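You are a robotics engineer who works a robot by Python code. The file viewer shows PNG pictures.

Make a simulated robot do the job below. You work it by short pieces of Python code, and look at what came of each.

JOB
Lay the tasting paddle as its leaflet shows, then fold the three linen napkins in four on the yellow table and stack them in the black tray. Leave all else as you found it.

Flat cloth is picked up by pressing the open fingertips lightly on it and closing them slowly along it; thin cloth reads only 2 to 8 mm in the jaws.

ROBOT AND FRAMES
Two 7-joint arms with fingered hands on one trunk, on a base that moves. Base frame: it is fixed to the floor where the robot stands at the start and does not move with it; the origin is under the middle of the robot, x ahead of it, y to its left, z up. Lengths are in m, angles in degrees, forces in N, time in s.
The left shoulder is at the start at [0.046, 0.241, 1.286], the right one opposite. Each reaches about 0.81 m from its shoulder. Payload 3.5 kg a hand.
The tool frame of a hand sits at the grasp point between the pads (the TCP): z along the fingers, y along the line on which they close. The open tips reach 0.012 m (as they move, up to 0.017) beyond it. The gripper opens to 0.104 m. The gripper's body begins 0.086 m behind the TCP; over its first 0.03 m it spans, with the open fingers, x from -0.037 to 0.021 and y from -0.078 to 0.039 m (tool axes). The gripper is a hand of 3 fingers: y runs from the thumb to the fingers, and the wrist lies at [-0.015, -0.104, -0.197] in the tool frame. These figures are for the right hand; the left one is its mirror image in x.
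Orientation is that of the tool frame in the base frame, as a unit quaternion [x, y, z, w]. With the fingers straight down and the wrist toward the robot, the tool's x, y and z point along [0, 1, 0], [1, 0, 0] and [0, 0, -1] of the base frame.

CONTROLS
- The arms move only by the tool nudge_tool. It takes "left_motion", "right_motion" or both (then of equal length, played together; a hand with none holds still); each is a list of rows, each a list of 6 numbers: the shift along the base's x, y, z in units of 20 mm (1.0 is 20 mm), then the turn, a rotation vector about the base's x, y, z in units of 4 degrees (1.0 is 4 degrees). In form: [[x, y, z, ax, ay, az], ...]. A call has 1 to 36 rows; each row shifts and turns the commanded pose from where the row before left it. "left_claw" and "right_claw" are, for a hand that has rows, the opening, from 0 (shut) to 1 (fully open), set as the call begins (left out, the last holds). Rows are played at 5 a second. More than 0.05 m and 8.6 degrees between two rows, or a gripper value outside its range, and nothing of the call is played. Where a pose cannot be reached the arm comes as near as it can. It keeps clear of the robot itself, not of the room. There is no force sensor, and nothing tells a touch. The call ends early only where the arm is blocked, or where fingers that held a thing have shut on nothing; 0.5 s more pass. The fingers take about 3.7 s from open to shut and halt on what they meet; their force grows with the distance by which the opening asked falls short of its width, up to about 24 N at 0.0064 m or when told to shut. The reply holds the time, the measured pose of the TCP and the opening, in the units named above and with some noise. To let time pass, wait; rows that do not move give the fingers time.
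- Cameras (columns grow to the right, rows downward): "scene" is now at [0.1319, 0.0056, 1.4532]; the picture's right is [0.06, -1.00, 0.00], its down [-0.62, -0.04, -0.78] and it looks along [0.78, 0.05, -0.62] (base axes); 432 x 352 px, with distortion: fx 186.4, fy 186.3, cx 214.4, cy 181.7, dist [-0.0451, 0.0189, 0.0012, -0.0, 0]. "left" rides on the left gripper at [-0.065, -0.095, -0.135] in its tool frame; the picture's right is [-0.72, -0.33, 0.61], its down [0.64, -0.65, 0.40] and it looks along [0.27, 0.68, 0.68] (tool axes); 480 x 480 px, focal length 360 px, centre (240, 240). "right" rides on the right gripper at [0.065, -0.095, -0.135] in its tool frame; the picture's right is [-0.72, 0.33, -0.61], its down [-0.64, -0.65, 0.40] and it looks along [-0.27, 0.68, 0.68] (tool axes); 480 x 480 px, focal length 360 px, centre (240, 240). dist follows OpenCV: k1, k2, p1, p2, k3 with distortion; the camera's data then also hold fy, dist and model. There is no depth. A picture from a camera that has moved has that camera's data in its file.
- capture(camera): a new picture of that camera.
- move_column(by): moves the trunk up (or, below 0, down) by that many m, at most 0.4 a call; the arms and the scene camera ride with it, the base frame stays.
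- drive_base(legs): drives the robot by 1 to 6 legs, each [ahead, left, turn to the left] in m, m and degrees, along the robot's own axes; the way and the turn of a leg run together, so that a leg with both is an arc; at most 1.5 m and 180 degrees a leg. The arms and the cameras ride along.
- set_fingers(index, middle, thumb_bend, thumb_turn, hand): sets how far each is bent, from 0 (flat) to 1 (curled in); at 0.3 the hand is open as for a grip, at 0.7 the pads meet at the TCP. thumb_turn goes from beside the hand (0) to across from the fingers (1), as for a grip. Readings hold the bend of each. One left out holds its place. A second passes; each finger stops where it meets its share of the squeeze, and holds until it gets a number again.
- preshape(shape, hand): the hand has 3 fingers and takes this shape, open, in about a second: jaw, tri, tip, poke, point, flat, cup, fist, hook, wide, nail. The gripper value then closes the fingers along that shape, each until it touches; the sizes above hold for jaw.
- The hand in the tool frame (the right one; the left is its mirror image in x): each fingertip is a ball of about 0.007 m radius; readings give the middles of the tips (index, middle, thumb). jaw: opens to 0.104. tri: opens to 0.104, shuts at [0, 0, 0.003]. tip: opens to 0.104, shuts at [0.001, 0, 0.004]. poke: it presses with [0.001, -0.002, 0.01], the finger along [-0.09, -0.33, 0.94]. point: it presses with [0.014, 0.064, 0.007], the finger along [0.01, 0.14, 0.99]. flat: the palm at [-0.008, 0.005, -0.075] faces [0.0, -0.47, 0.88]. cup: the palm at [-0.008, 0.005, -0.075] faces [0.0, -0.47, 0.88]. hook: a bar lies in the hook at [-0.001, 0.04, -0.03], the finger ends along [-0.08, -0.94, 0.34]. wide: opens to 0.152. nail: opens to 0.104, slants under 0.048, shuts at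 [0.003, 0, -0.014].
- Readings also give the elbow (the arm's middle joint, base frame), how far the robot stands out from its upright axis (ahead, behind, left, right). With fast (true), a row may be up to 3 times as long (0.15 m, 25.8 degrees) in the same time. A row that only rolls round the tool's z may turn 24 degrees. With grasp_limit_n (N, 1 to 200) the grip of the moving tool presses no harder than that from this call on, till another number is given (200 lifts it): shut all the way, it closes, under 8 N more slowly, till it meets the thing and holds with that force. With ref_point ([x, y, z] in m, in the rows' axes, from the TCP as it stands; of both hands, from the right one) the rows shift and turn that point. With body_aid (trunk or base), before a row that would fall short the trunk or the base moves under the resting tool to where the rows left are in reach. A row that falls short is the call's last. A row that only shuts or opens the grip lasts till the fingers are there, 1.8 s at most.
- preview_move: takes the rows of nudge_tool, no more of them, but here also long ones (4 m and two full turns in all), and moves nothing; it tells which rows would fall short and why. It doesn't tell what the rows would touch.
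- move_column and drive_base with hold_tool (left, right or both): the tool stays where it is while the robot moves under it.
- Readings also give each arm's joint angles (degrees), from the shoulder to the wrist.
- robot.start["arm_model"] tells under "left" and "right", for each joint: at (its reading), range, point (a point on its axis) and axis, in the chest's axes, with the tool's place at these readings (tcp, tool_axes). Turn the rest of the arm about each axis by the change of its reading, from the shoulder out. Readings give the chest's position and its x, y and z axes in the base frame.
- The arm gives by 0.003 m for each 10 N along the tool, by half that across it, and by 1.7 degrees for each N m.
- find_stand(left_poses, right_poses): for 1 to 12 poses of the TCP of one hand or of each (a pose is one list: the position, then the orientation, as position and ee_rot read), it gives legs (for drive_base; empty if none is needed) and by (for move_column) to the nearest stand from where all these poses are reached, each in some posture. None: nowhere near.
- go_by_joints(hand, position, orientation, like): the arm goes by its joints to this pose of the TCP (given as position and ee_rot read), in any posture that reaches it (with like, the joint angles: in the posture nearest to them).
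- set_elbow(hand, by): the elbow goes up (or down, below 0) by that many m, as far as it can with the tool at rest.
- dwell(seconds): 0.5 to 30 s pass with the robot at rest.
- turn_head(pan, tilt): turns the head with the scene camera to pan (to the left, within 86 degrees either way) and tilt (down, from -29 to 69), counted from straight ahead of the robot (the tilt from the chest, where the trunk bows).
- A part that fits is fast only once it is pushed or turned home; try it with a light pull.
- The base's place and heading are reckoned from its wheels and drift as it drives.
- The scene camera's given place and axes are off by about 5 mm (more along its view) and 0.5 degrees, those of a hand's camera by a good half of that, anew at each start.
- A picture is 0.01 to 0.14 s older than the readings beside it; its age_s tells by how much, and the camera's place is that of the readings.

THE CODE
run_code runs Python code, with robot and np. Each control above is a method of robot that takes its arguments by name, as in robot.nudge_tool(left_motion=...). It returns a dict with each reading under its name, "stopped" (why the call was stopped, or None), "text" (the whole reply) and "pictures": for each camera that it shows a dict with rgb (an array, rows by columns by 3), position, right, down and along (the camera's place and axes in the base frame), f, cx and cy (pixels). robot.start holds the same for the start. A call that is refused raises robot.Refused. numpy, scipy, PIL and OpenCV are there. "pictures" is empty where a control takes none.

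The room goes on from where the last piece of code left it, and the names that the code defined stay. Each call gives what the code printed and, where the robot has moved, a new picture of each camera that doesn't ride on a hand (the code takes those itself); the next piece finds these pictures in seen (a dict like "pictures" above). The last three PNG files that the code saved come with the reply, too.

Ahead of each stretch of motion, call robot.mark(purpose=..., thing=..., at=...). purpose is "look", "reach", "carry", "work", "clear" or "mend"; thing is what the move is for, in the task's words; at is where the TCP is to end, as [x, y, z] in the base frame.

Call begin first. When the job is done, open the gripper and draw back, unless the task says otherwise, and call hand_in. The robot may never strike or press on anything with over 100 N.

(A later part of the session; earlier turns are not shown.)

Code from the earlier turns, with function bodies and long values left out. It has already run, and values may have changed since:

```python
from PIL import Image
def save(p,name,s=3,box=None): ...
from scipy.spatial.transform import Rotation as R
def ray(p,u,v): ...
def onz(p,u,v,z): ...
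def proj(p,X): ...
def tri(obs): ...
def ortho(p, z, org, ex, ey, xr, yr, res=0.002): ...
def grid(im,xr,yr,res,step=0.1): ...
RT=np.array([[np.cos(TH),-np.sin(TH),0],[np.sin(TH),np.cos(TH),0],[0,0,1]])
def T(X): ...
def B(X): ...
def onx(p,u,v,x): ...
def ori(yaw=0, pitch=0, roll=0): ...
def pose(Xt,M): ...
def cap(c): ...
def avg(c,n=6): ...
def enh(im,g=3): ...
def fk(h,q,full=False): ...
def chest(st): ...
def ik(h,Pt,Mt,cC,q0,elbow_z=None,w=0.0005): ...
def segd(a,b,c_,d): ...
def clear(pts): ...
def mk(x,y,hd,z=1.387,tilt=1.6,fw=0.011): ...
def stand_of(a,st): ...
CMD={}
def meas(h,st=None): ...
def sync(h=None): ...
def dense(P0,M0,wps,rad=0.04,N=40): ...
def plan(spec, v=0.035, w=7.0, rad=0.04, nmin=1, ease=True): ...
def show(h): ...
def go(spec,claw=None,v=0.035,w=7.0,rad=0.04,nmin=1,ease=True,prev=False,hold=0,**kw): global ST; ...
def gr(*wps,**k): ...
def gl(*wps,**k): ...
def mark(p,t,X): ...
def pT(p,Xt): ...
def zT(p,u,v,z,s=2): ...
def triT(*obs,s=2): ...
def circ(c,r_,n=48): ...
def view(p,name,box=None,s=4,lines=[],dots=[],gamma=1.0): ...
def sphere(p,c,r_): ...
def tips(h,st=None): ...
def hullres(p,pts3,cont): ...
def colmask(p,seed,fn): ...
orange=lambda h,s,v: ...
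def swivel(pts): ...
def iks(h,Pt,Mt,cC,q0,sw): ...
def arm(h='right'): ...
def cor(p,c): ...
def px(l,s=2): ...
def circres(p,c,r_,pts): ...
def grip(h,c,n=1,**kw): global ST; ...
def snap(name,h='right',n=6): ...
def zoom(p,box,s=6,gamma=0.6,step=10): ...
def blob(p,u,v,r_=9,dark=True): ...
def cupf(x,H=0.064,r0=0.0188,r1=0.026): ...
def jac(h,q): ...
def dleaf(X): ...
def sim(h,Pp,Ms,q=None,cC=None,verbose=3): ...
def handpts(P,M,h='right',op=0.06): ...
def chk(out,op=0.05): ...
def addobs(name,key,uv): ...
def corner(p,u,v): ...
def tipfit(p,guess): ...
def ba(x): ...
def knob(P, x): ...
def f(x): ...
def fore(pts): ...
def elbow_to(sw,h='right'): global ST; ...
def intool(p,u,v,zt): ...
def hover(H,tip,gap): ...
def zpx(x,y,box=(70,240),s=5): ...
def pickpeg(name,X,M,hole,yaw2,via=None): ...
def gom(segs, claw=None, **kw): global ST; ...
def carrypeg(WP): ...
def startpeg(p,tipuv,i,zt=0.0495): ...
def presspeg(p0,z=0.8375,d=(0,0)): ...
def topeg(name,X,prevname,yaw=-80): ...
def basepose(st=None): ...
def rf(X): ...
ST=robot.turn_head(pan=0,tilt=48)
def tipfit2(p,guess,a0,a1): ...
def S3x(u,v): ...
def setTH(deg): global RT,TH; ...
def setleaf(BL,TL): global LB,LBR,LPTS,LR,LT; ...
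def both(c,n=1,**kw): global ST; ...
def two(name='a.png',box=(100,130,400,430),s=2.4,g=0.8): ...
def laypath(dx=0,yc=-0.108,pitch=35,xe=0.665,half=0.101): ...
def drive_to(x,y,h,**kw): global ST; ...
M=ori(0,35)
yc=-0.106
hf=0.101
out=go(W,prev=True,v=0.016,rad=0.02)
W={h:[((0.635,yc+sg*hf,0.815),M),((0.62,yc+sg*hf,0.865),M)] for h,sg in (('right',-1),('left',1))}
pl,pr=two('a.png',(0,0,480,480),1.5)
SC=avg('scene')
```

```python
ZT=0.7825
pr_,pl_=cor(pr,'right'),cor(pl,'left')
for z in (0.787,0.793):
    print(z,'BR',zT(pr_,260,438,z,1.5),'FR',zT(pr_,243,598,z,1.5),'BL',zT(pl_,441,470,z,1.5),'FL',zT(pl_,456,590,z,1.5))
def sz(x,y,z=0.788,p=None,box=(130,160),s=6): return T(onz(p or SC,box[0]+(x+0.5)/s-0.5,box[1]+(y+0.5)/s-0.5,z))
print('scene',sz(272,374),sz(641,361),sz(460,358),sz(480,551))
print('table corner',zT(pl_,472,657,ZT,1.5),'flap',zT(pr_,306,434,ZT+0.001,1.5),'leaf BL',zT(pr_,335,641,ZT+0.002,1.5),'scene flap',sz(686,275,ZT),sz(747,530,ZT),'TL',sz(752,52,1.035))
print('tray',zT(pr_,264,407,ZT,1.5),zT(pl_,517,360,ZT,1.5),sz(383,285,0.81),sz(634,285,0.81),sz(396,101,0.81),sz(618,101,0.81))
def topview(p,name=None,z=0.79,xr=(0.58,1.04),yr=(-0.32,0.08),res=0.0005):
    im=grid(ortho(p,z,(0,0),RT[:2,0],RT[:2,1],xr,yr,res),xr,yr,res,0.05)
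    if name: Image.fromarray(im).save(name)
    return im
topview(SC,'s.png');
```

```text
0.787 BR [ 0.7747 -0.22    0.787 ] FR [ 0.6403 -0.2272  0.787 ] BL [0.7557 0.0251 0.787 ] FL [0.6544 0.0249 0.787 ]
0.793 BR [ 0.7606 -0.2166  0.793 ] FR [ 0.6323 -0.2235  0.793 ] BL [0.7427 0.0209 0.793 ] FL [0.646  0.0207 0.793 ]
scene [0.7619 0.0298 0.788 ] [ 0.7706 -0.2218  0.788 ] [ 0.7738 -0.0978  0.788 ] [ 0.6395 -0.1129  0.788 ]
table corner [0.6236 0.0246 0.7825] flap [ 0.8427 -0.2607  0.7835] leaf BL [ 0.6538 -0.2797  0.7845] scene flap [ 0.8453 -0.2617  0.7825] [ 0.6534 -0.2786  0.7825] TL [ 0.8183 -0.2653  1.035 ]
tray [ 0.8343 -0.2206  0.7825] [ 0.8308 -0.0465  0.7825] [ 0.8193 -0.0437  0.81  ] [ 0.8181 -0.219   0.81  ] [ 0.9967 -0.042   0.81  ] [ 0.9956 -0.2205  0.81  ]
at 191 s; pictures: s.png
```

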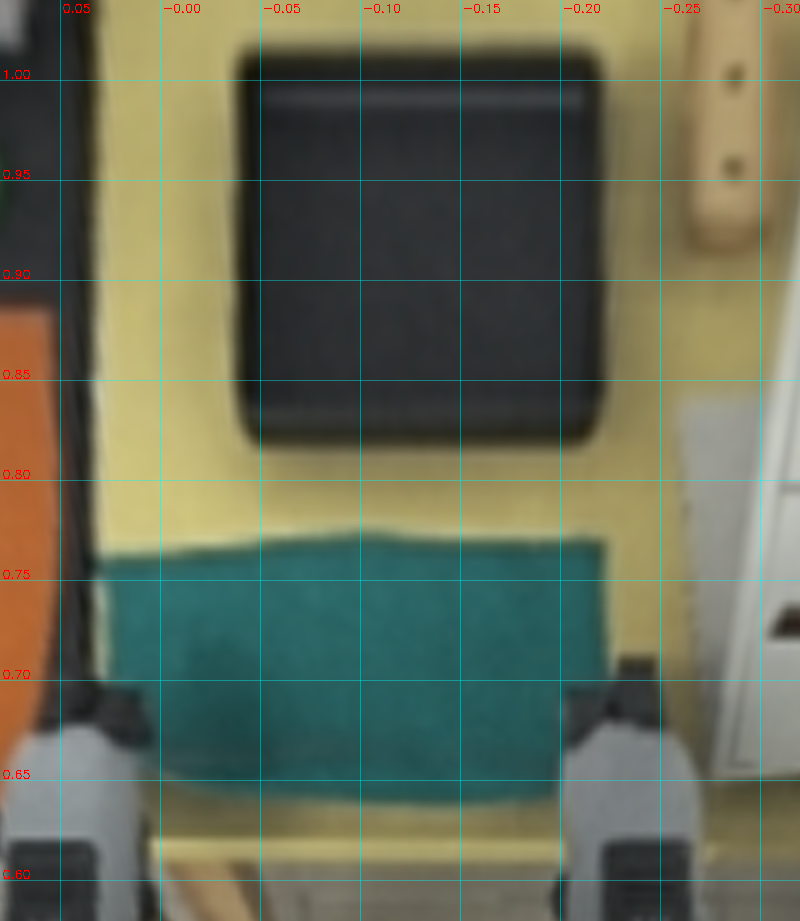

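```python
setleaf([0.653,-0.279,0.785],[0.818,-0.265,1.035])
mark('reach','teal linen napkin',(0.704,-0.194,0.792))
drive_to(0.335,-0.129,-0.1)
W={'left':[((0.72,-0.09,0.875),ori(-45,15)),((0.704,-0.194,0.85),ori(-90))],'right':[((0.63,-0.25,0.875),ori(12,20)),((0.575,-0.31,0.87),ori(25,8))]}
out=go(W,prev=True,rad=0.04);sim('right',*out['right'][1:],verbose=3);q=sim('left',*out['left'][1:],verbose=3)
print([round(float(np.linalg.norm(handpts(pl,ml,'left',0.025)[:,None]-handpts(pr,mr,'right',0.02)[None],axis=2).min()),3) for pl,ml,pr,mr in zip(*out['left'][1:],*out['right'][1:])])
print([round(float(dleaf(handpts(p,m,op=0.02))),3) for p,m in zip(*out['right'][1:])],dleaf(handpts(np.array([0.704,-0.194,0.792]),ori(-90),'left',0.03)))
```

```text
None (array([ 0.3376, -0.1261,  0.    ]), np.float64(-0.10000000000000142))
left P [ 0.7025 -0.0054  0.8648] yaw/pitch/roll [ 0.1 34.7 -0. ] err [0. 0. 0.] mm 0.0 w 0.0267 elb [0.435 0.267 1.054] q [ 14.  36. -78. 111. -57. -74.  98.] chest z 1.3097
right P [ 0.7031 -0.2072  0.8651] yaw/pitch/roll [ 0.2 35.   0.2] err [0. 0. 0.] mm 0.0 w 0.0251 elb [ 0.41  -0.479  1.028] q [  8.  26. -71. 107. -61. -70.  91.] chest z 1.3097
15 every row is in reach
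left fingertips at the last pose, as now bent (base frame): [[0.696, 0.22, 0.846], [0.71, 0.228, 0.846], [0.678, 0.255, 0.847]]
right fingertips at the last pose, as now bent (base frame): [[0.653, 0.09, 0.869], [0.668, 0.081, 0.869], [0.639, 0.053, 0.864]]
0 [ 0.703 -0.207  0.865] [  8.  27. -71. 107. -61. -70.  91.] err 0.000 sw 26 elb [ 0.41 -0.48  1.03] leaf: fore 0.230 hand 0.067 cam 0.211
3 [ 0.677 -0.223  0.869] [  7.  33. -72. 116. -54. -68.  86.] err 0.000 sw 30 elb [ 0.4  -0.51  1.04] leaf: fore 0.249 hand 0.059 cam 0.221
6 [ 0.646 -0.242  0.872] [  6.  41. -72. 124. -45. -66.  81.] err 0.000 sw 38 elb [ 0.4  -0.55  1.06] leaf: fore 0.272 hand 0.064 cam 0.239
9 [ 0.618 -0.264  0.873] [  6.  50. -73. 130. -38. -63.  79.] err 0.000 sw 51 elb [ 0.4  -0.58  1.09] leaf: fore 0.290 hand 0.079 cam 0.256
12 [ 0.593 -0.29   0.872] [  7.  59. -74. 134. -31. -57.  76.] err 0.000 sw 72 elb [ 0.4  -0.61  1.13] leaf: fore 0.300 hand 0.098 cam 0.273
15 [ 0.575 -0.31   0.87 ] [  8.  65. -75. 136. -26. -52.  74.] err 0.000 sw 90 elb [ 0.4  -0.63  1.16] leaf: fore 0.306 hand 0.112 cam 0.287
0 [ 0.702 -0.005  0.865] [ 14.  36. -78. 111. -57. -74.  98.] err 0.000 sw -43 elb [0.43 0.27 1.05] leaf: fore 0.363 hand 0.269 cam 0.263
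3 [ 0.709 -0.036  0.869] [ 22.  40. -81. 115. -42. -60.  86.] err 0.000 sw -57 elb [0.46 0.29 1.07] leaf: fore 0.368 hand 0.238 cam 0.277
6 [ 0.715 -0.072  0.872] [ 36.  42. -86. 115. -17. -45.  70.] err 0.000 sw -71 elb [0.52 0.29 1.1 ] leaf: fore 0.355 hand 0.202 cam 0.283
9 [ 0.716 -0.113  0.869] [  56.   36. -100.  108.   10.  -33.   52.] err 0.000 sw -83 elb [0.59 0.26 1.14] leaf: fore 0.316 hand 0.161 cam 0.271
12 [ 0.709 -0.159  0.858] [  75.   20. -119.   96.   36.  -20.   37.] err 0.000 sw -103 elb [0.65 0.19 1.2 ] leaf: fore 0.255 hand 0.115 cam 0.242
15 [ 0.704 -0.194  0.85 ] [  92.   -5. -147.   83.   60.    4.   34.] err 0.000 sw -139 elb [0.68 0.07 1.28] leaf: fore 0.199 hand 0.081 cam 0.211
[0.042, 0.051, 0.068, 0.085, 0.104, 0.124, 0.136, 0.135, 0.132, 0.129, 0.124, 0.118, 0.114, 0.109, 0.105, 0.104]
[0.048, 0.044, 0.039, 0.036, 0.035, 0.037, 0.041, 0.045, 0.051, 0.058, 0.064, 0.07, 0.076, 0.081, 0.087, 0.089] 0.03943665807342201
at 192 s; pictures: scene
```

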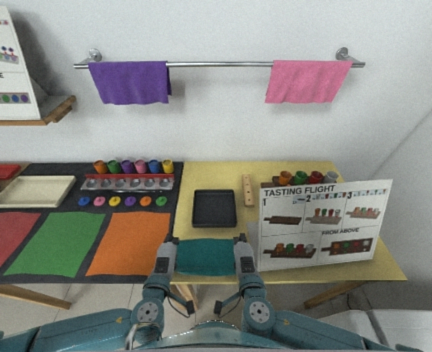

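```python
cC=chest(ST)
for X,M_ in [((0.704,-0.194,0.85),ori(-90)),((0.704,-0.194,0.792),ori(-90)),((0.704,-0.10,0.875),ori(-90,20)),((0.704,-0.01,0.815),ori(-90,40))]:
    for sw in (0,-25,-50):
        q,e,er,pts=iks('left',X,M_,cC,[30,10,-30,80,0,-50,0],sw);print(X,sw,q.round(),round(e,3),pts[3].round(2))
for sw in (-10,-20):
    q,e,er,pts=iks('left',*CMD['left'],cC,ST['left_joint angles'],sw);print('start',sw,q.round(),pts[3].round(3),arm('left')[3].round(3))
    sim('left',*out['left'][1:],q=q,verbose=5)
W2={'left':[((0.74,-0.05,0.875),ori(-10,0)),((0.725,-0.12,0.865),ori(-50,0)),((0.704,-0.194,0.85),ori(-90))]}
o2=plan(W2);sim('left',*o2['left'][1:],verbose=3)
```

```text
(0.704, -0.194, 0.85) 0 [ 18.  -8. -30.  83.  32. -80. -59.] 0.0 [0.48 0.05 1.03]
(0.704, -0.194, 0.85) -25 [ 28.   4. -48.  83.  46. -70. -45.] 0.0 [0.52 0.11 1.04]
(0.704, -0.194, 0.85) -50 [ 41.  12. -70.  83.  59. -56. -34.] 0.0 [0.58 0.15 1.08]
(0.704, -0.194, 0.792) 0 [ 18.  -8. -30.  71.  33. -70. -66.] 0.0 [0.48 0.05 1.03]
(0.704, -0.194, 0.792) -25 [ 27.   2. -50.  71.  48. -60. -53.] 0.0 [0.52 0.1  1.04]
(0.704, -0.194, 0.792) -50 [ 39.   9. -72.  71.  62. -48. -43.] 0.0 [0.57 0.13 1.07]
(0.704, -0.1, 0.875) 0 [ 10.  -1.  -8.  92.  56. -88. -79.] 0.0 [0.44 0.1  1.01]
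(0.704, -0.1, 0.875) -25 [ 15.  16. -26.  92.  71. -71. -70.] 0.0 [0.46 0.18 1.03]
(0.704, -0.1, 0.875) -50 [ 26.  29. -49.  92.  86. -53. -66.] 0.0 [0.5  0.24 1.06]
(0.704, -0.01, 0.815) 0 [  16.    3.   14.   57.   73.  -98. -113.] 0.0 [0.47 0.14 1.02]
(0.704, -0.01, 0.815) -25 [  15.   15.   -8.   57.   94.  -86. -112.] 0.0 [0.47 0.18 1.03]
(0.704, -0.01, 0.815) -50 [  19.   25.  -31.   57.  117.  -75. -115.] 0.0 [0.48 0.23 1.05]
start -10 [-13.  23. -44. 111. -67. -49.  83.] [0.322 0.213 1.029] [0.434 0.267 1.054]
0 [ 0.702 -0.005  0.865] [-13.  23. -44. 111. -67. -49.  83.] err 0.000 sw -10 elb [0.32 0.21 1.03] leaf: fore 0.363 hand 0.269 cam 0.263
5 [ 0.714 -0.06   0.871] [  9.  36. -57. 116. -20. -42.  51.] err 0.000 sw -44 elb [0.42 0.27 1.05] leaf: fore 0.362 hand 0.214 cam 0.282
10 [ 0.714 -0.129  0.866] [ 45.  33. -84. 104.  29. -36.  20.] err 0.000 sw -69 elb [0.56 0.25 1.11] leaf: fore 0.297 hand 0.145 cam 0.263
15 [ 0.704 -0.194  0.85 ] [  65.   14. -104.   83.   76.  -33.  -20.] err 0.000 sw -87 elb [0.64 0.15 1.16] leaf: fore 0.199 hand 0.081 cam 0.211
start -20 [ -6.  29. -53. 111. -65. -57.  87.] [0.353 0.236 1.034] [0.434 0.267 1.054]
0 [ 0.702 -0.005  0.865] [ -6.  29. -53. 111. -65. -57.  87.] err 0.000 sw -20 elb [0.35 0.24 1.03] leaf: fore 0.363 hand 0.269 cam 0.263
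5 [ 0.714 -0.06   0.871] [ 14.  38. -63. 116. -22. -44.  57.] err 0.000 sw -50 elb [0.44 0.28 1.06] leaf: fore 0.362 hand 0.214 cam 0.282
10 [ 0.714 -0.129  0.866] [ 49.  33. -89. 104.  27. -34.  26.] err 0.000 sw -74 elb [0.57 0.25 1.12] leaf: fore 0.298 hand 0.145 cam 0.263
15 [ 0.704 -0.194  0.85 ] [  72.   11. -114.   83.   82.  -25.  -17.] err 0.000 sw -98 elb [0.66 0.14 1.19] leaf: fore 0.199 hand 0.081 cam 0.211
0 [ 0.702 -0.005  0.865] [ 14.  36. -78. 111. -57. -74.  98.] err 0.000 sw -43 elb [0.43 0.27 1.05] leaf: fore 0.363 hand 0.269 cam 0.263
3 [ 0.721 -0.027  0.87 ] [ 22.  35. -74. 117. -26. -72.  79.] err 0.000 sw -50 elb [0.47 0.26 1.06] leaf: fore 0.342 hand 0.247 cam 0.249
6 [ 0.735 -0.055  0.873] [ 34.  30. -70. 112.   6. -75.  63.] err 0.000 sw -54 elb [0.53 0.24 1.08] leaf: fore 0.303 hand 0.219 cam 0.224
9 [ 0.731 -0.09   0.869] [ 40.  30. -75. 108.  16. -62.  46.] err 0.000 sw -60 elb [0.55 0.24 1.09] leaf: fore 0.292 hand 0.184 cam 0.234
12 [ 0.723 -0.127  0.863] [ 47.  28. -82. 102.  31. -50.  27.] err 0.000 sw -66 elb [0.58 0.23 1.11] leaf: fore 0.270 hand 0.148 cam 0.237
15 [ 0.712 -0.165  0.856] [ 56.  21. -91.  93.  52. -41.   2.] err 0.000 sw -74 elb [0.61 0.19 1.13] leaf: fore 0.234 hand 0.110 cam 0.227
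18 [ 0.704 -0.194  0.85 ] [ 60.  15. -96.  83.  73. -38. -23.] err 0.000 sw -79 elb [0.63 0.16 1.14] leaf: fore 0.199 hand 0.081 cam 0.211
at 192 s; pictures: none, as the robot has not moved
```

```python
W={'left':[((0.74,-0.05,0.875),ori(-10,0)),((0.725,-0.12,0.865),ori(-50,0)),((0.704,-0.194,0.84),ori(-90))],'right':[((0.64,-0.24,0.87),ori(10,22)),((0.605,-0.28,0.865),ori(18,14)),((0.585,-0.31,0.86),ori(25,10))]}
out=plan(W,rad=0.04)
print(min([round(float(np.linalg.norm(handpts(pl,ml,'left',0.025)[:,None]-handpts(pr,mr,'right',0.02)[None],axis=2).min()),3) for pl,ml,pr,mr in zip(*out['left'][1:],*out['right'][1:])]))
go(W,rad=0.04,claw={'left':0.32,'right':None})
pl,pr=two('a.png',(0,0,480,480),1.5);SC=avg('scene');topview(SC,'s.png');
view(cor(pl,'left'),'b.png',(100,180,480,480),3,[circ((0.704,-0.222,0.787),0.002),np.array([(0.64,-0.225,0.787),(0.772,-0.221,0.787)])]);
```

```text
0.042
left P [ 0.7041 -0.1944  0.8404] yaw/pitch/roll [-90.2   0.1   0.1] err [ 0.1 -0.4  0.4] mm 0.3 w 0.0343 elb [0.626 0.156 1.135] q [ 59.  14. -96.  82.  73. -38. -25.] chest z 1.3094
right P [ 0.5842 -0.3099  0.8596] yaw/pitch/roll [24.8 10.2 -0. ] err [-0.8  0.1 -0.4] mm 0.3 w 0.0251 elb [ 0.397 -0.627  1.15 ] q [  8.  64. -75. 133. -30. -50.  78.] chest z 1.3094
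at 197 s; pictures: scene, a.png, s.png, b.png
```

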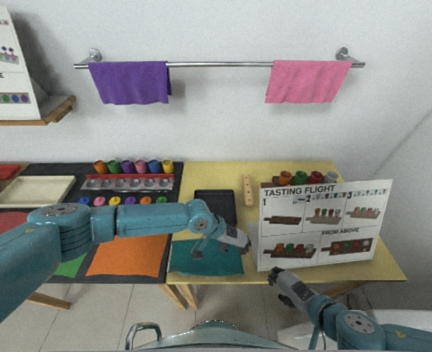

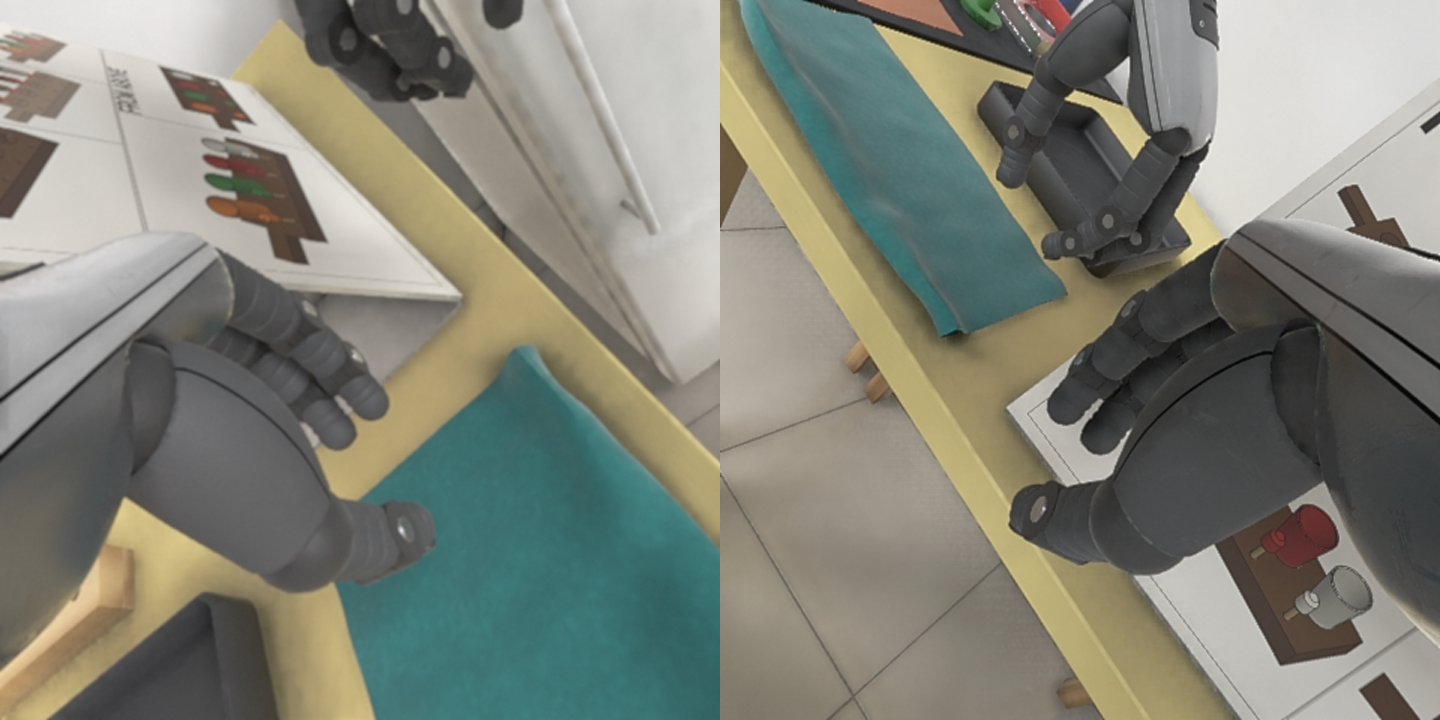

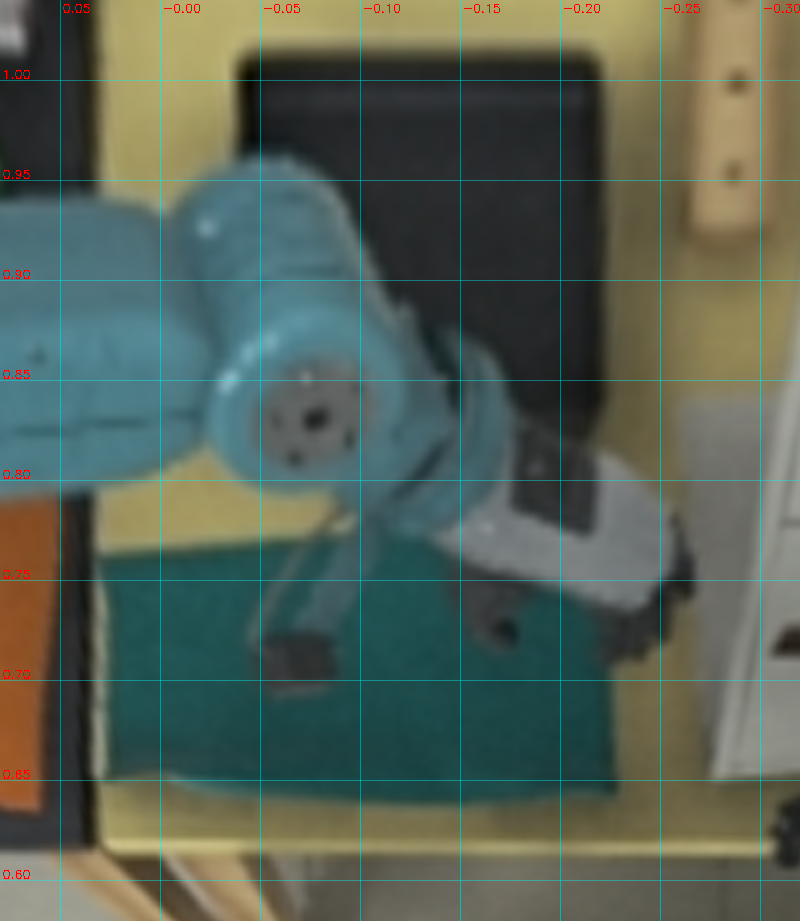

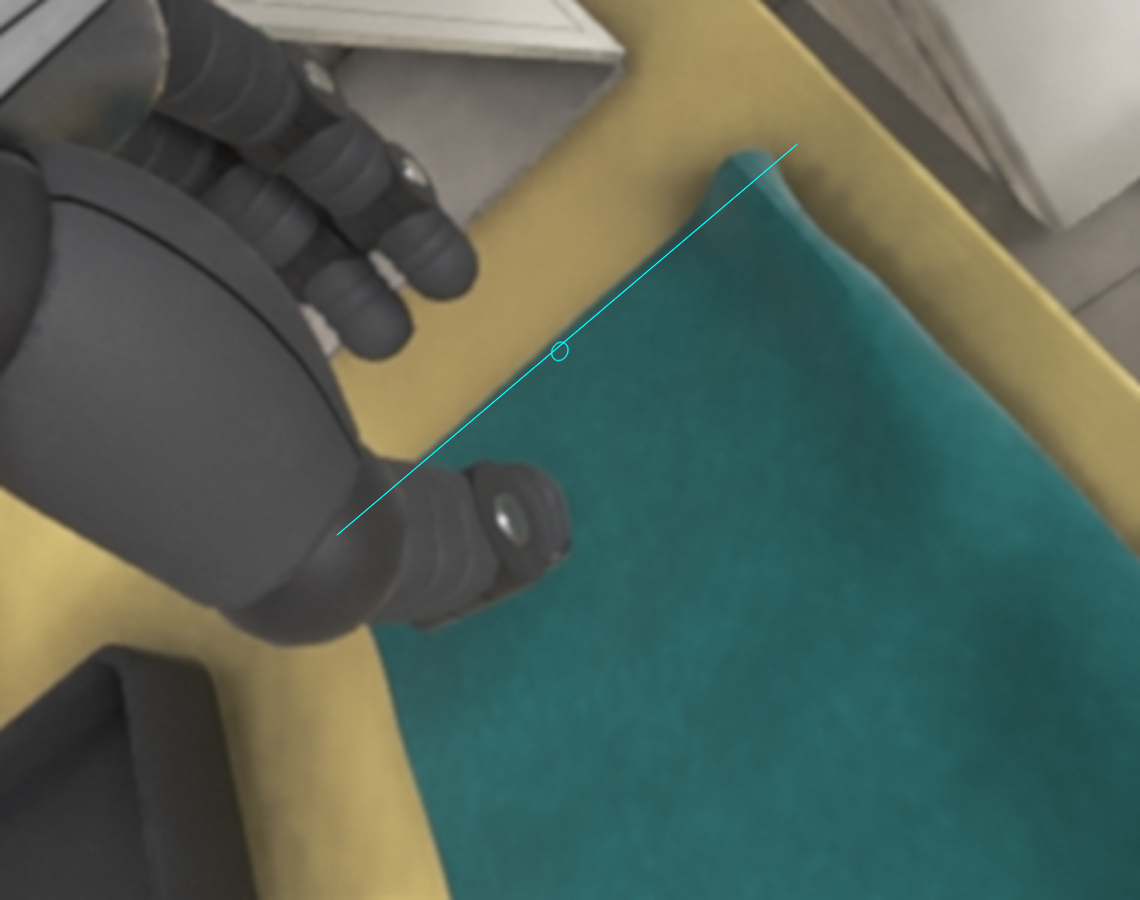

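```python
M=ori(-90);P=np.array([0.705,-0.195,0.7925])
gl((P+[0,0,0.012],M),(P,M),v=0.012,rad=0)
print(ST['left_fingertips'])
def two2(name='a.png',bl=(120,200,380,440),br=(60,40,320,280),s=2.7,g=0.8):
    pl=snap('L','left',2);pr=snap('R','right',2)
    Image.fromarray(np.hstack([view(pl,None,bl,s,gamma=g),view(pr,None,br,s,gamma=g)])).save(name);return pl,pr
two2();
```

```text
left P [ 0.7051 -0.1952  0.7927] yaw/pitch/roll [-90.2   0.1   0.1] err [ 0.1 -0.2  0.2] mm 0.3 w 0.0343 elb [0.615 0.136 1.116] q [ 54.  10. -97.  70.  78. -33. -35.] chest z 1.3099
[[-0.006, 0.0244, 0.0038], [0.0109, 0.0244, 0.0038], [0.0, -0.0231, 0.0031]]
at 198 s; pictures: scene, a.png
```

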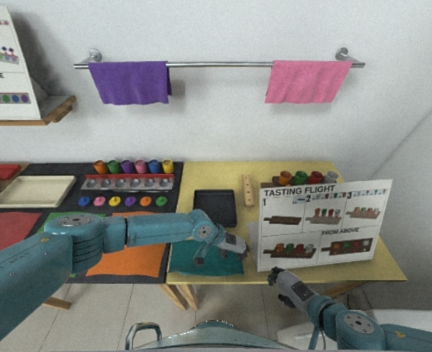

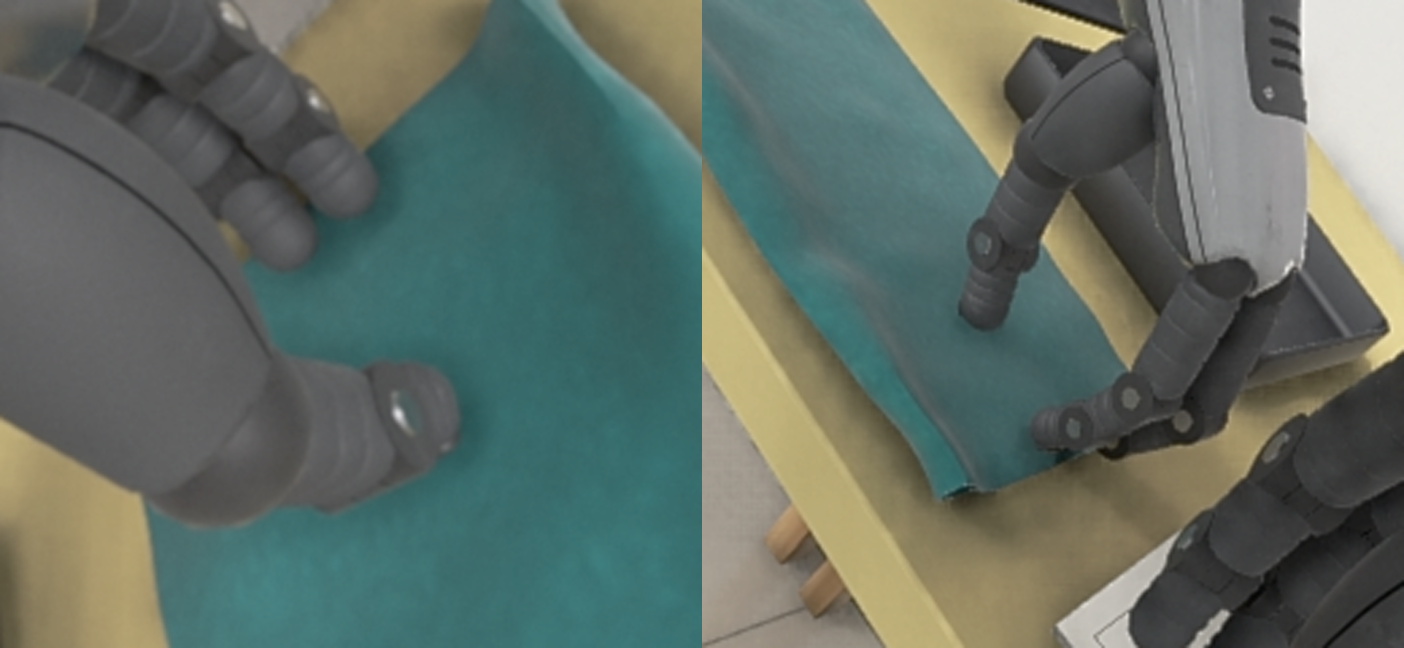

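```python
P[2]=0.7895
gl((P,M),v=0.003,ease=False);print(ST['left_fingertips'])
two2();
```

```text
left P [ 0.705  -0.1963  0.7921] yaw/pitch/roll [-90.2   0.4   0.1] err [-0.  -1.3  2.6] mm 0.5 w 0.0335 elb [0.614 0.135 1.116] q [ 54.  10. -97.  70.  78. -33. -35.] chest z 1.3099
[[-0.0058, 0.0222, 0.0037], [0.011, 0.0231, 0.0025], [0.0001, -0.0254, 0.0023]]
at 199 s; pictures: scene, a.png
```

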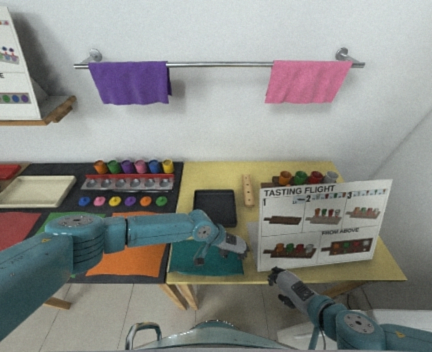

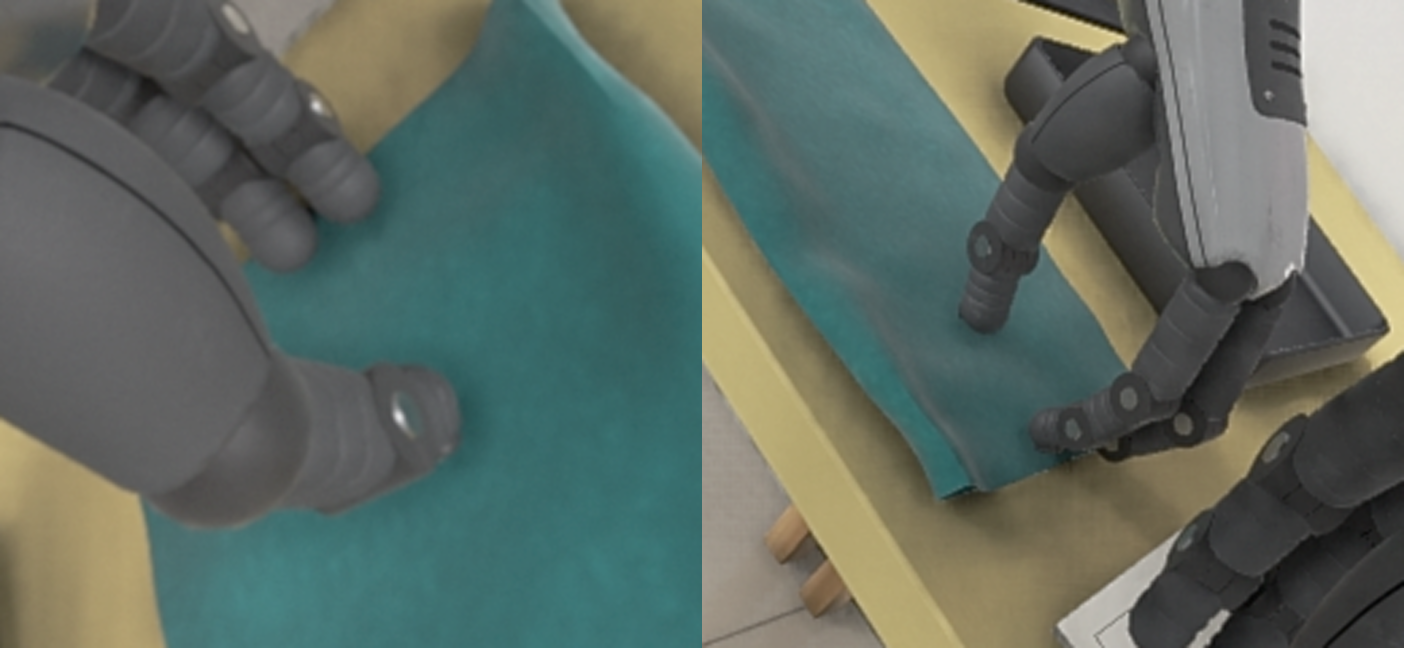

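```python
mark('work','teal linen napkin',(0.705,-0.015,0.81))
P[2]=0.791
gl((P,M),v=0.003,ease=False)
grip('left',0,grasp_limit_n=7)
two2();
```

```text
left P [ 0.705  -0.1958  0.7925] yaw/pitch/roll [-90.2   0.3   0.2] err [-0.  -0.8  1.5] mm 0.4 w 0.0338 elb [0.614 0.136 1.116] q [ 54.  10. -97.  70.  78. -33. -35.] chest z 1.3099
None t 202.0 [[-0.0062, 0.003, 0.0045], [0.0107, 0.001, 0.0041], [0.0, -0.0095, 0.0048]] [0.7, 0.71, 0.7, 1.0]
left P [ 0.7055 -0.1958  0.7933] yaw/pitch/roll [-90.2   0.1   0.2] err [ 0.5 -0.8  2.3] mm 0.3 w 0.0 elb [0.615 0.136 1.116] q [ 54.  10. -97.  70.  78. -33. -35.] chest z 1.3099
at 202 s; pictures: scene, a.png
```

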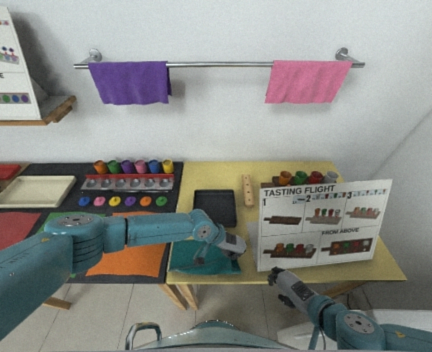

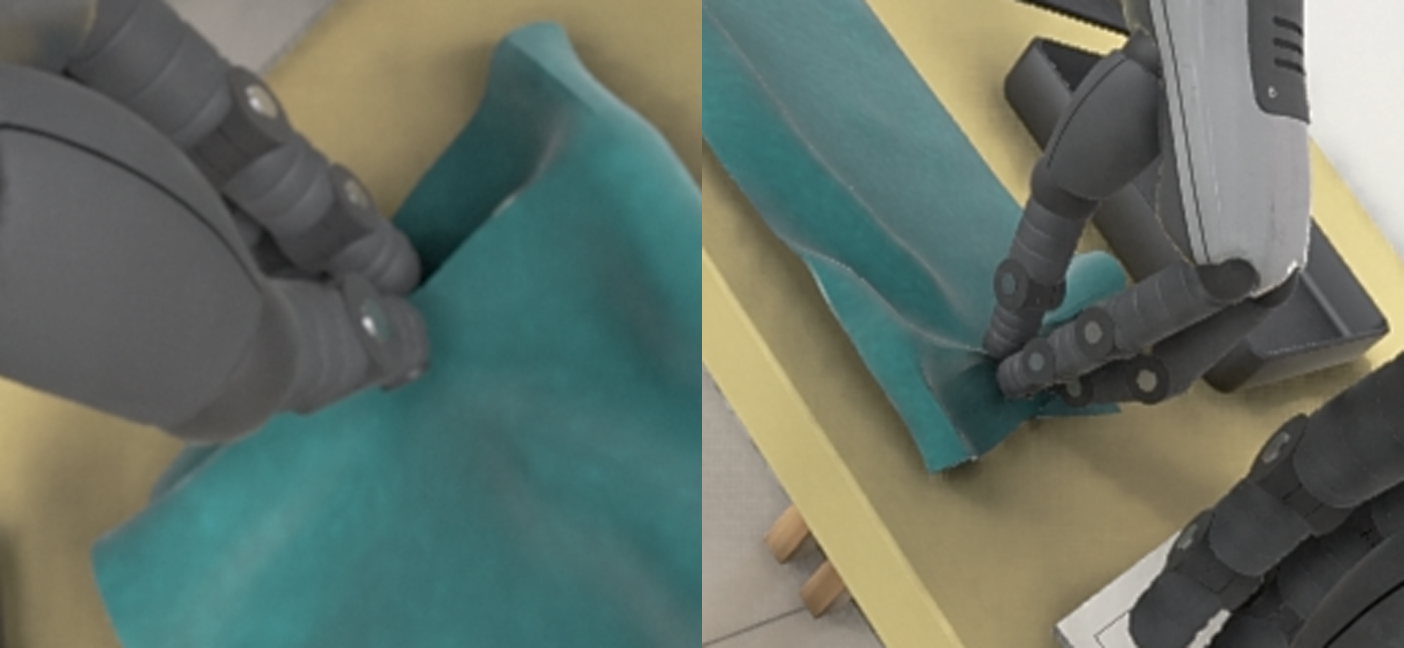

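```python
gl(((0.705,-0.19,0.815),ori(-90,2)),((0.705,-0.165,0.85),ori(-90,10)),v=0.012,rad=0.02,grasp_limit_n=12)
pl,pr=two('a.png',(0,0,480,480),1.5);SC=avg('scene',3);topview(SC,'s.png');view(pr,'b.png',(0,0,300,300),3.5,gamma=0.8);
```

```text
left P [ 0.7054 -0.1651  0.8504] yaw/pitch/roll [-90.1  10.1   0.1] err [ 0.4 -0.1  0.4] mm 0.2 w 0.0 elb [0.606 0.207 1.128] q [ 55.  24. -92.  86.  85. -30. -42.] chest z 1.3099
at 204 s; pictures: scene, a.png, s.png, b.png
```

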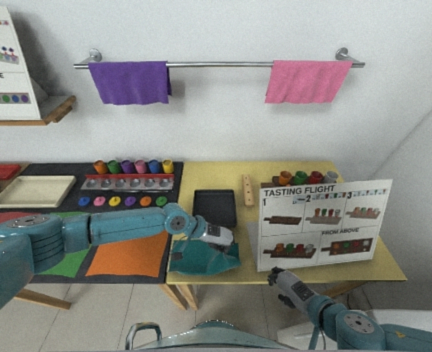

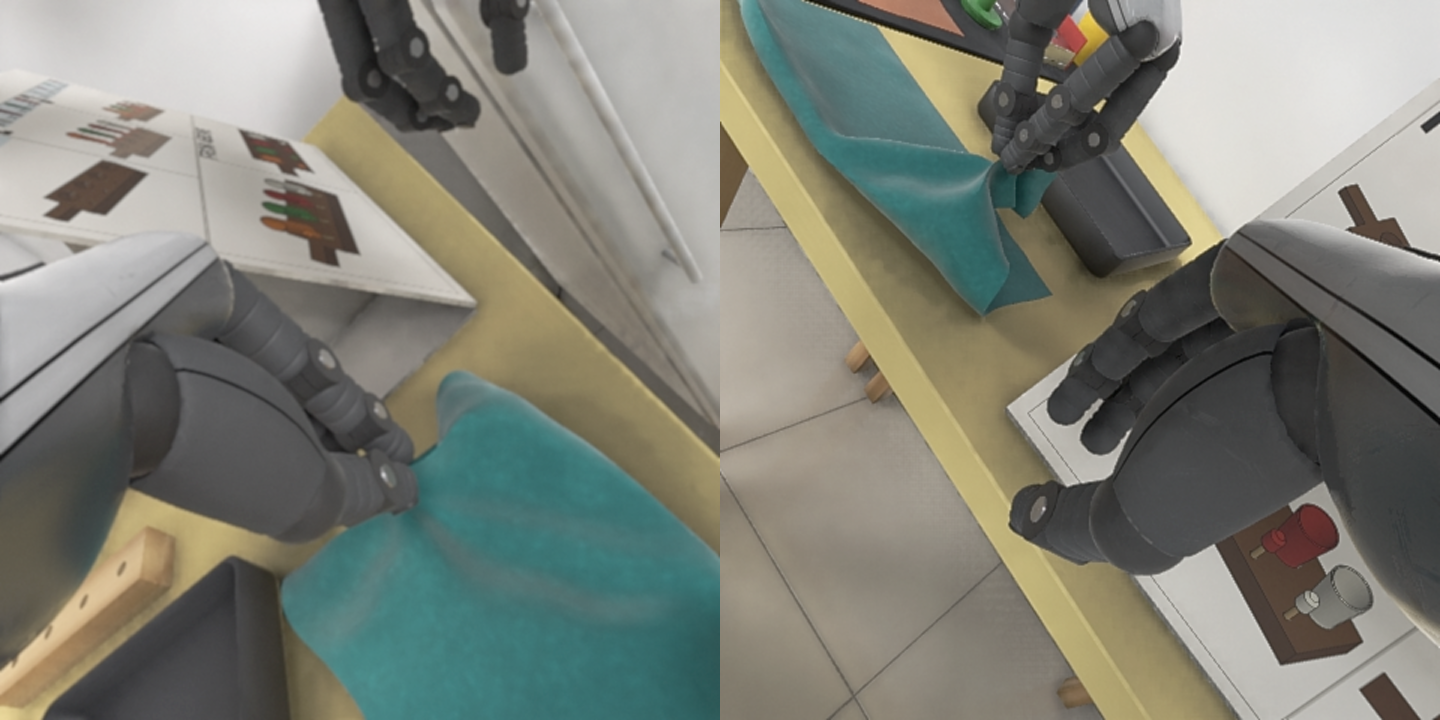

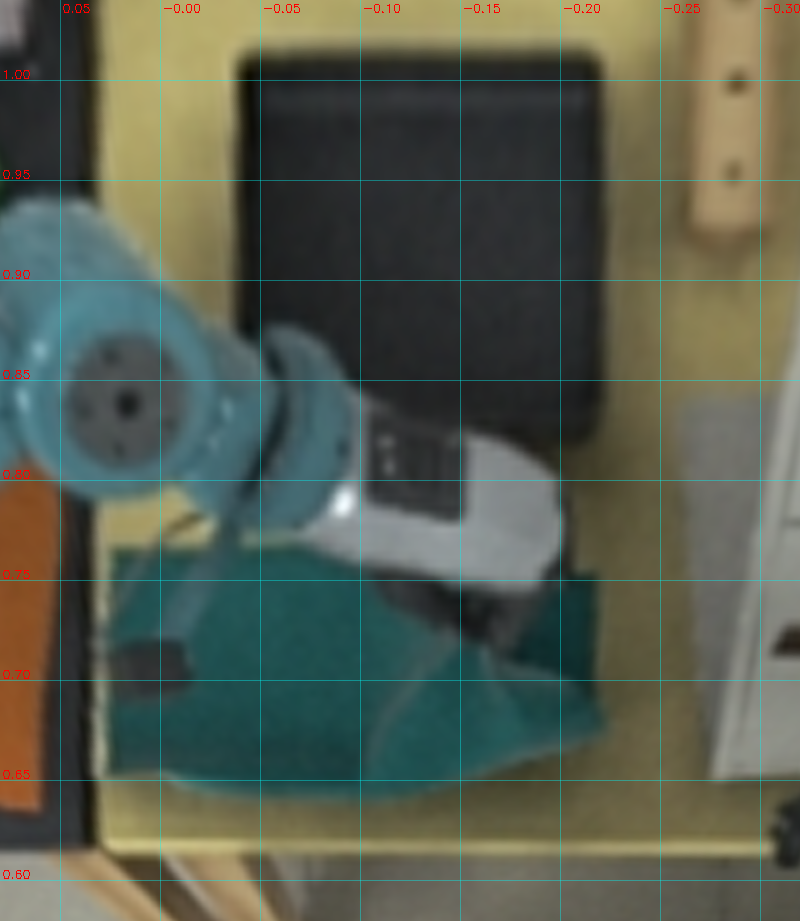

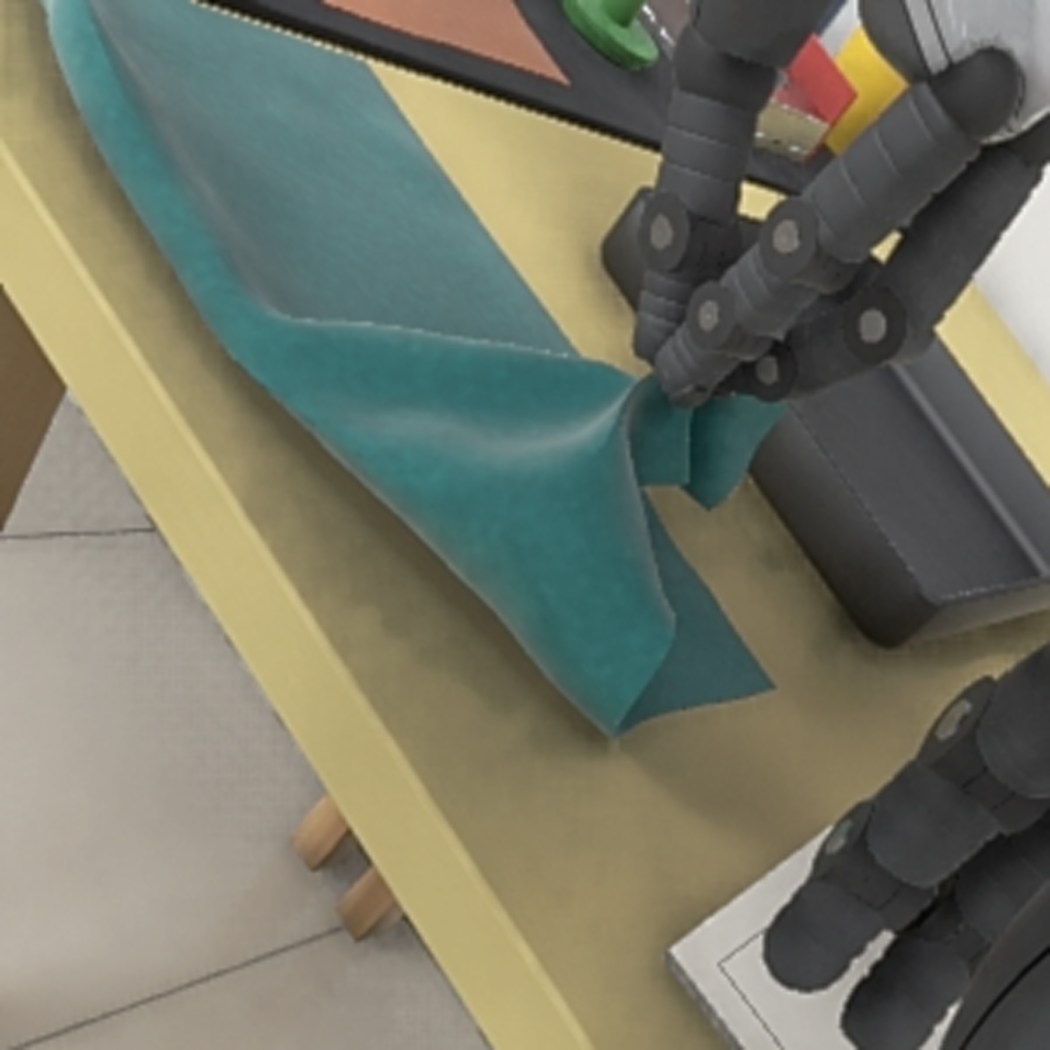

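```python
print('bottom layer corner',zT(cor(pr,'right'),775,687,0.784,3.5))
mark('mend','teal linen napkin',(0.705,-0.2,0.797))
gl(((0.705,-0.192,0.818),ori(-90,2)),((0.704,-0.199,0.797),ori(-90,0)),v=0.012,rad=0.02)
two2('b.png')
grip('left',0.33)
gl(((0.705,-0.203,0.825),ori(-90,0)),v=0.012,claw=0.55)
pl,pr=two2('a.png');SC=avg('scene',3);topview(SC,'s.png');
```

```text
bottom layer corner [ 0.7563 -0.2225  0.784 ]
left P [ 0.7039 -0.1993  0.797 ] yaw/pitch/roll [-90.1  -0.   -0.1] err [-0.1 -0.3  0. ] mm 0.1 w 0.0 elb [0.617 0.134 1.118] q [ 55.  10. -97.  71.  77. -33. -33.] chest z 1.3094
None t 207.0 [[-0.0058, 0.0238, 0.0037], [0.0114, 0.0232, 0.0039], [0.0, -0.025, 0.0033]] [0.56, 0.57, 0.57, 1.0]
left P [ 0.7039 -0.199   0.7969] yaw/pitch/roll [-90.1  -0.   -0.1] err [-0.1  0.  -0.1] mm 0.1 w 0.0338 elb [0.617 0.134 1.118] q [ 55.  10. -97.  71.  77. -33. -33.] chest z 1.3094
left P [ 0.7049 -0.2034  0.8256] yaw/pitch/roll [-90.1  -0.   -0.1] err [-0.1 -0.4  0.6] mm 0.1 w 0.0545 elb [0.625 0.141 1.13 ] q [ 58.  11. -96.  77.  74. -36. -27.] chest z 1.3094
at 208 s; pictures: scene, b.png, a.png, s.png
```

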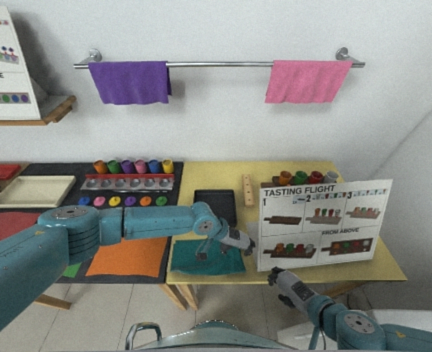

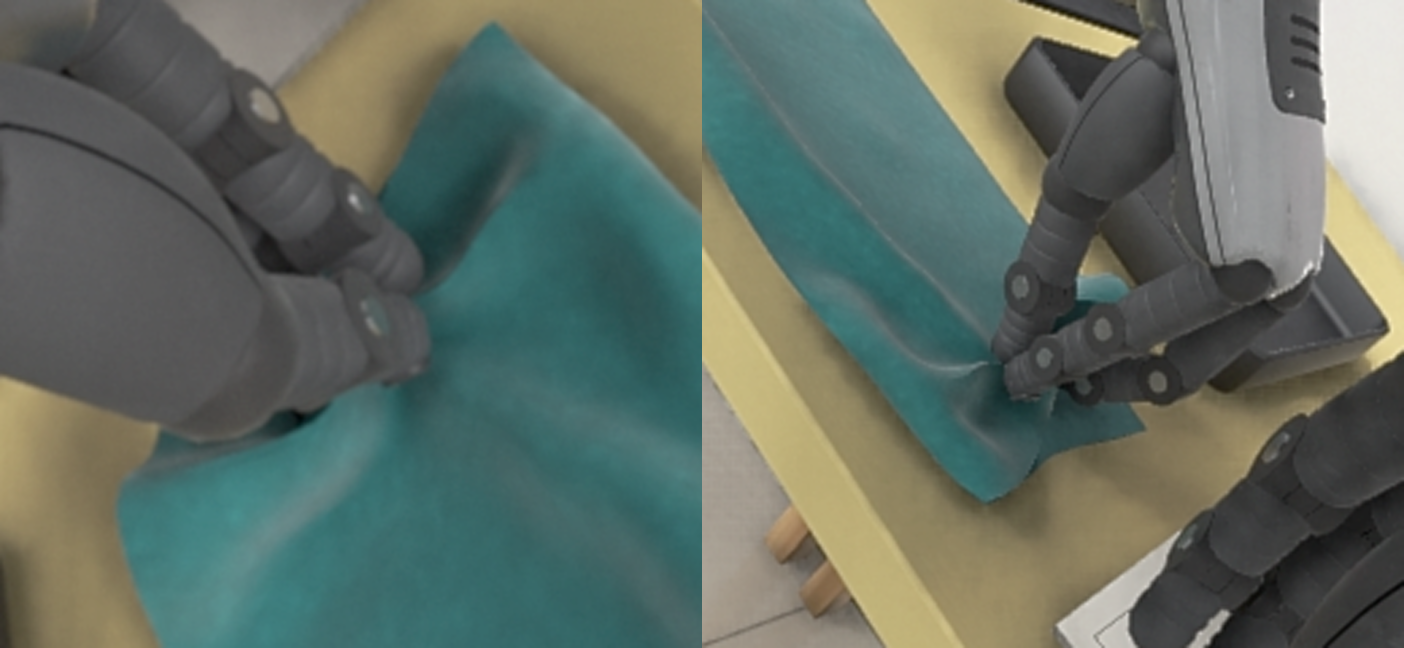

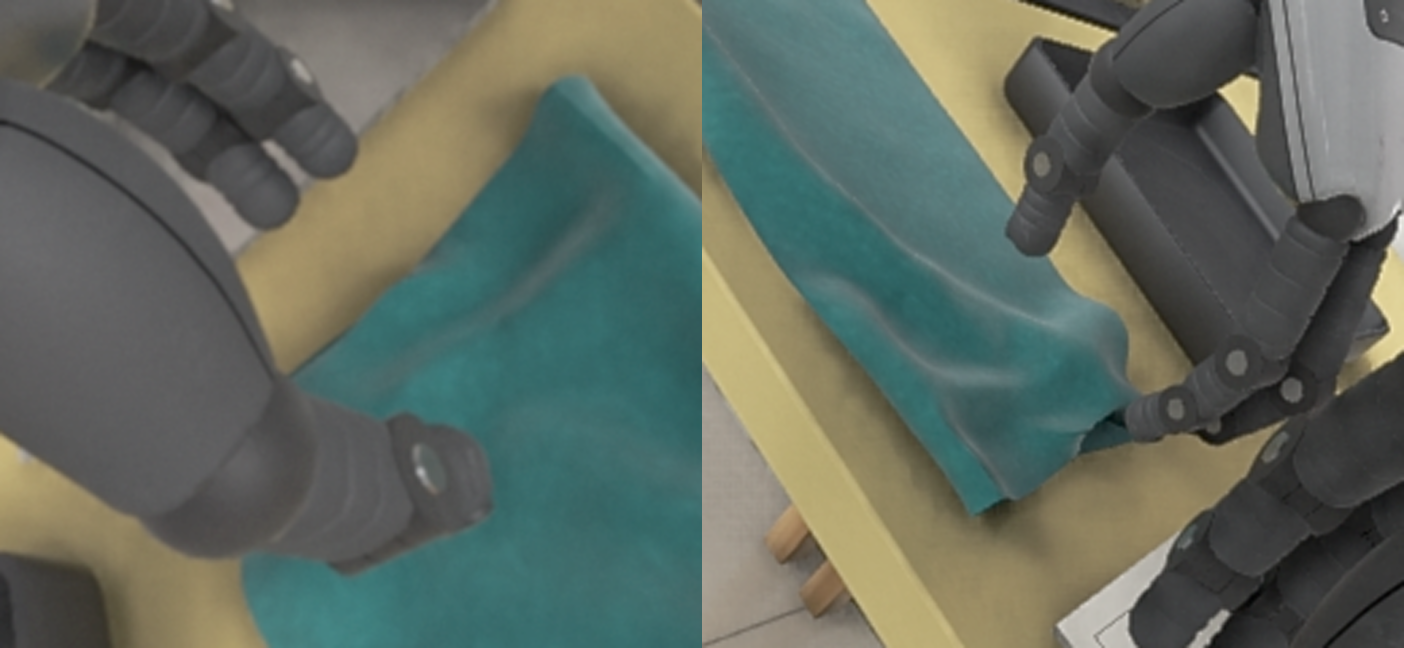

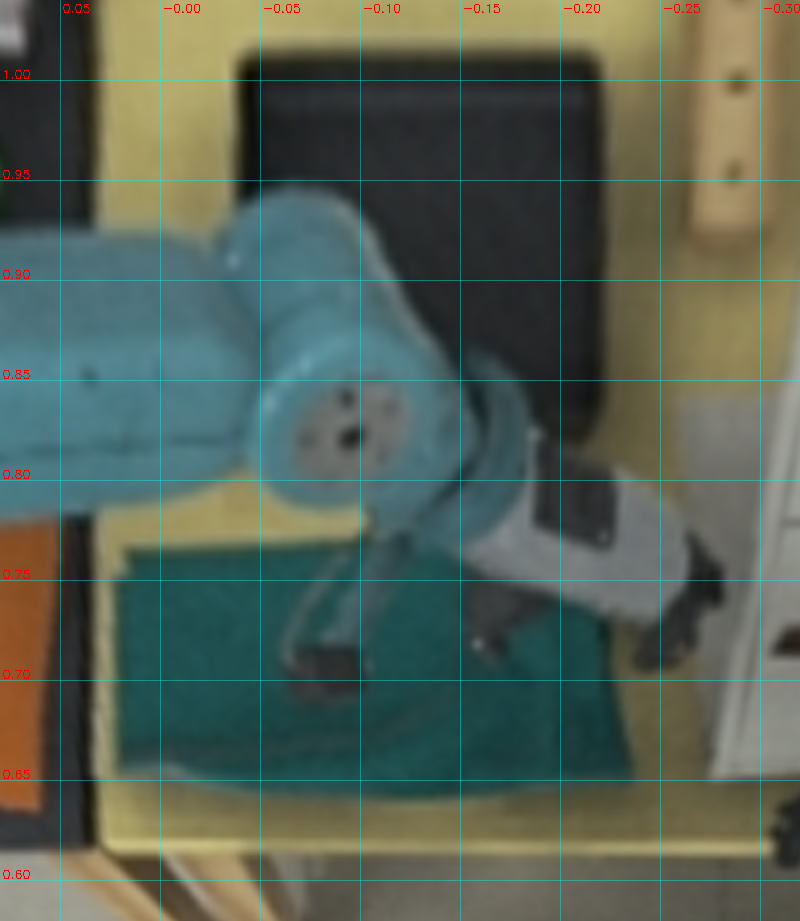

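```python
mark('mend','teal linen napkin',(0.705,-0.18,0.7915))
M=ori(-90);P=np.array([0.706,-0.2065,0.7912])
gl((P+[0,0,0.012],M),(P,M),v=0.012,rad=0)
two2('b.png')
gl((P+[0,0.027,0],M),v=0.0027,ease=False,claw=0,grasp_limit_n=12,hold=2)
print(ST['left_fingertips'])
two2('a.png');
```

```text
left P [ 0.7063 -0.2066  0.7919] yaw/pitch/roll [-90.1   0.1  -0.1] err [ 0.3 -0.1  0.7] mm 0.2 w 0.0545 elb [0.615 0.123 1.117] q [ 55.   8. -98.  68.  79. -33. -35.] chest z 1.3104
left P [ 0.7062 -0.1807  0.7934] yaw/pitch/roll [-90.1   0.1  -0.1] err [ 0.2 -1.2  2.2] mm 0.2 w 0.0 elb [0.614 0.148 1.118] q [ 55.  13. -97.  72.  79. -33. -36.] chest z 1.3104
[[-0.0055, 0.0022, 0.0051], [0.0115, 0.0024, 0.0049], [0.0, -0.0105, 0.0035]]
at 214 s; pictures: scene, b.png, a.png
```

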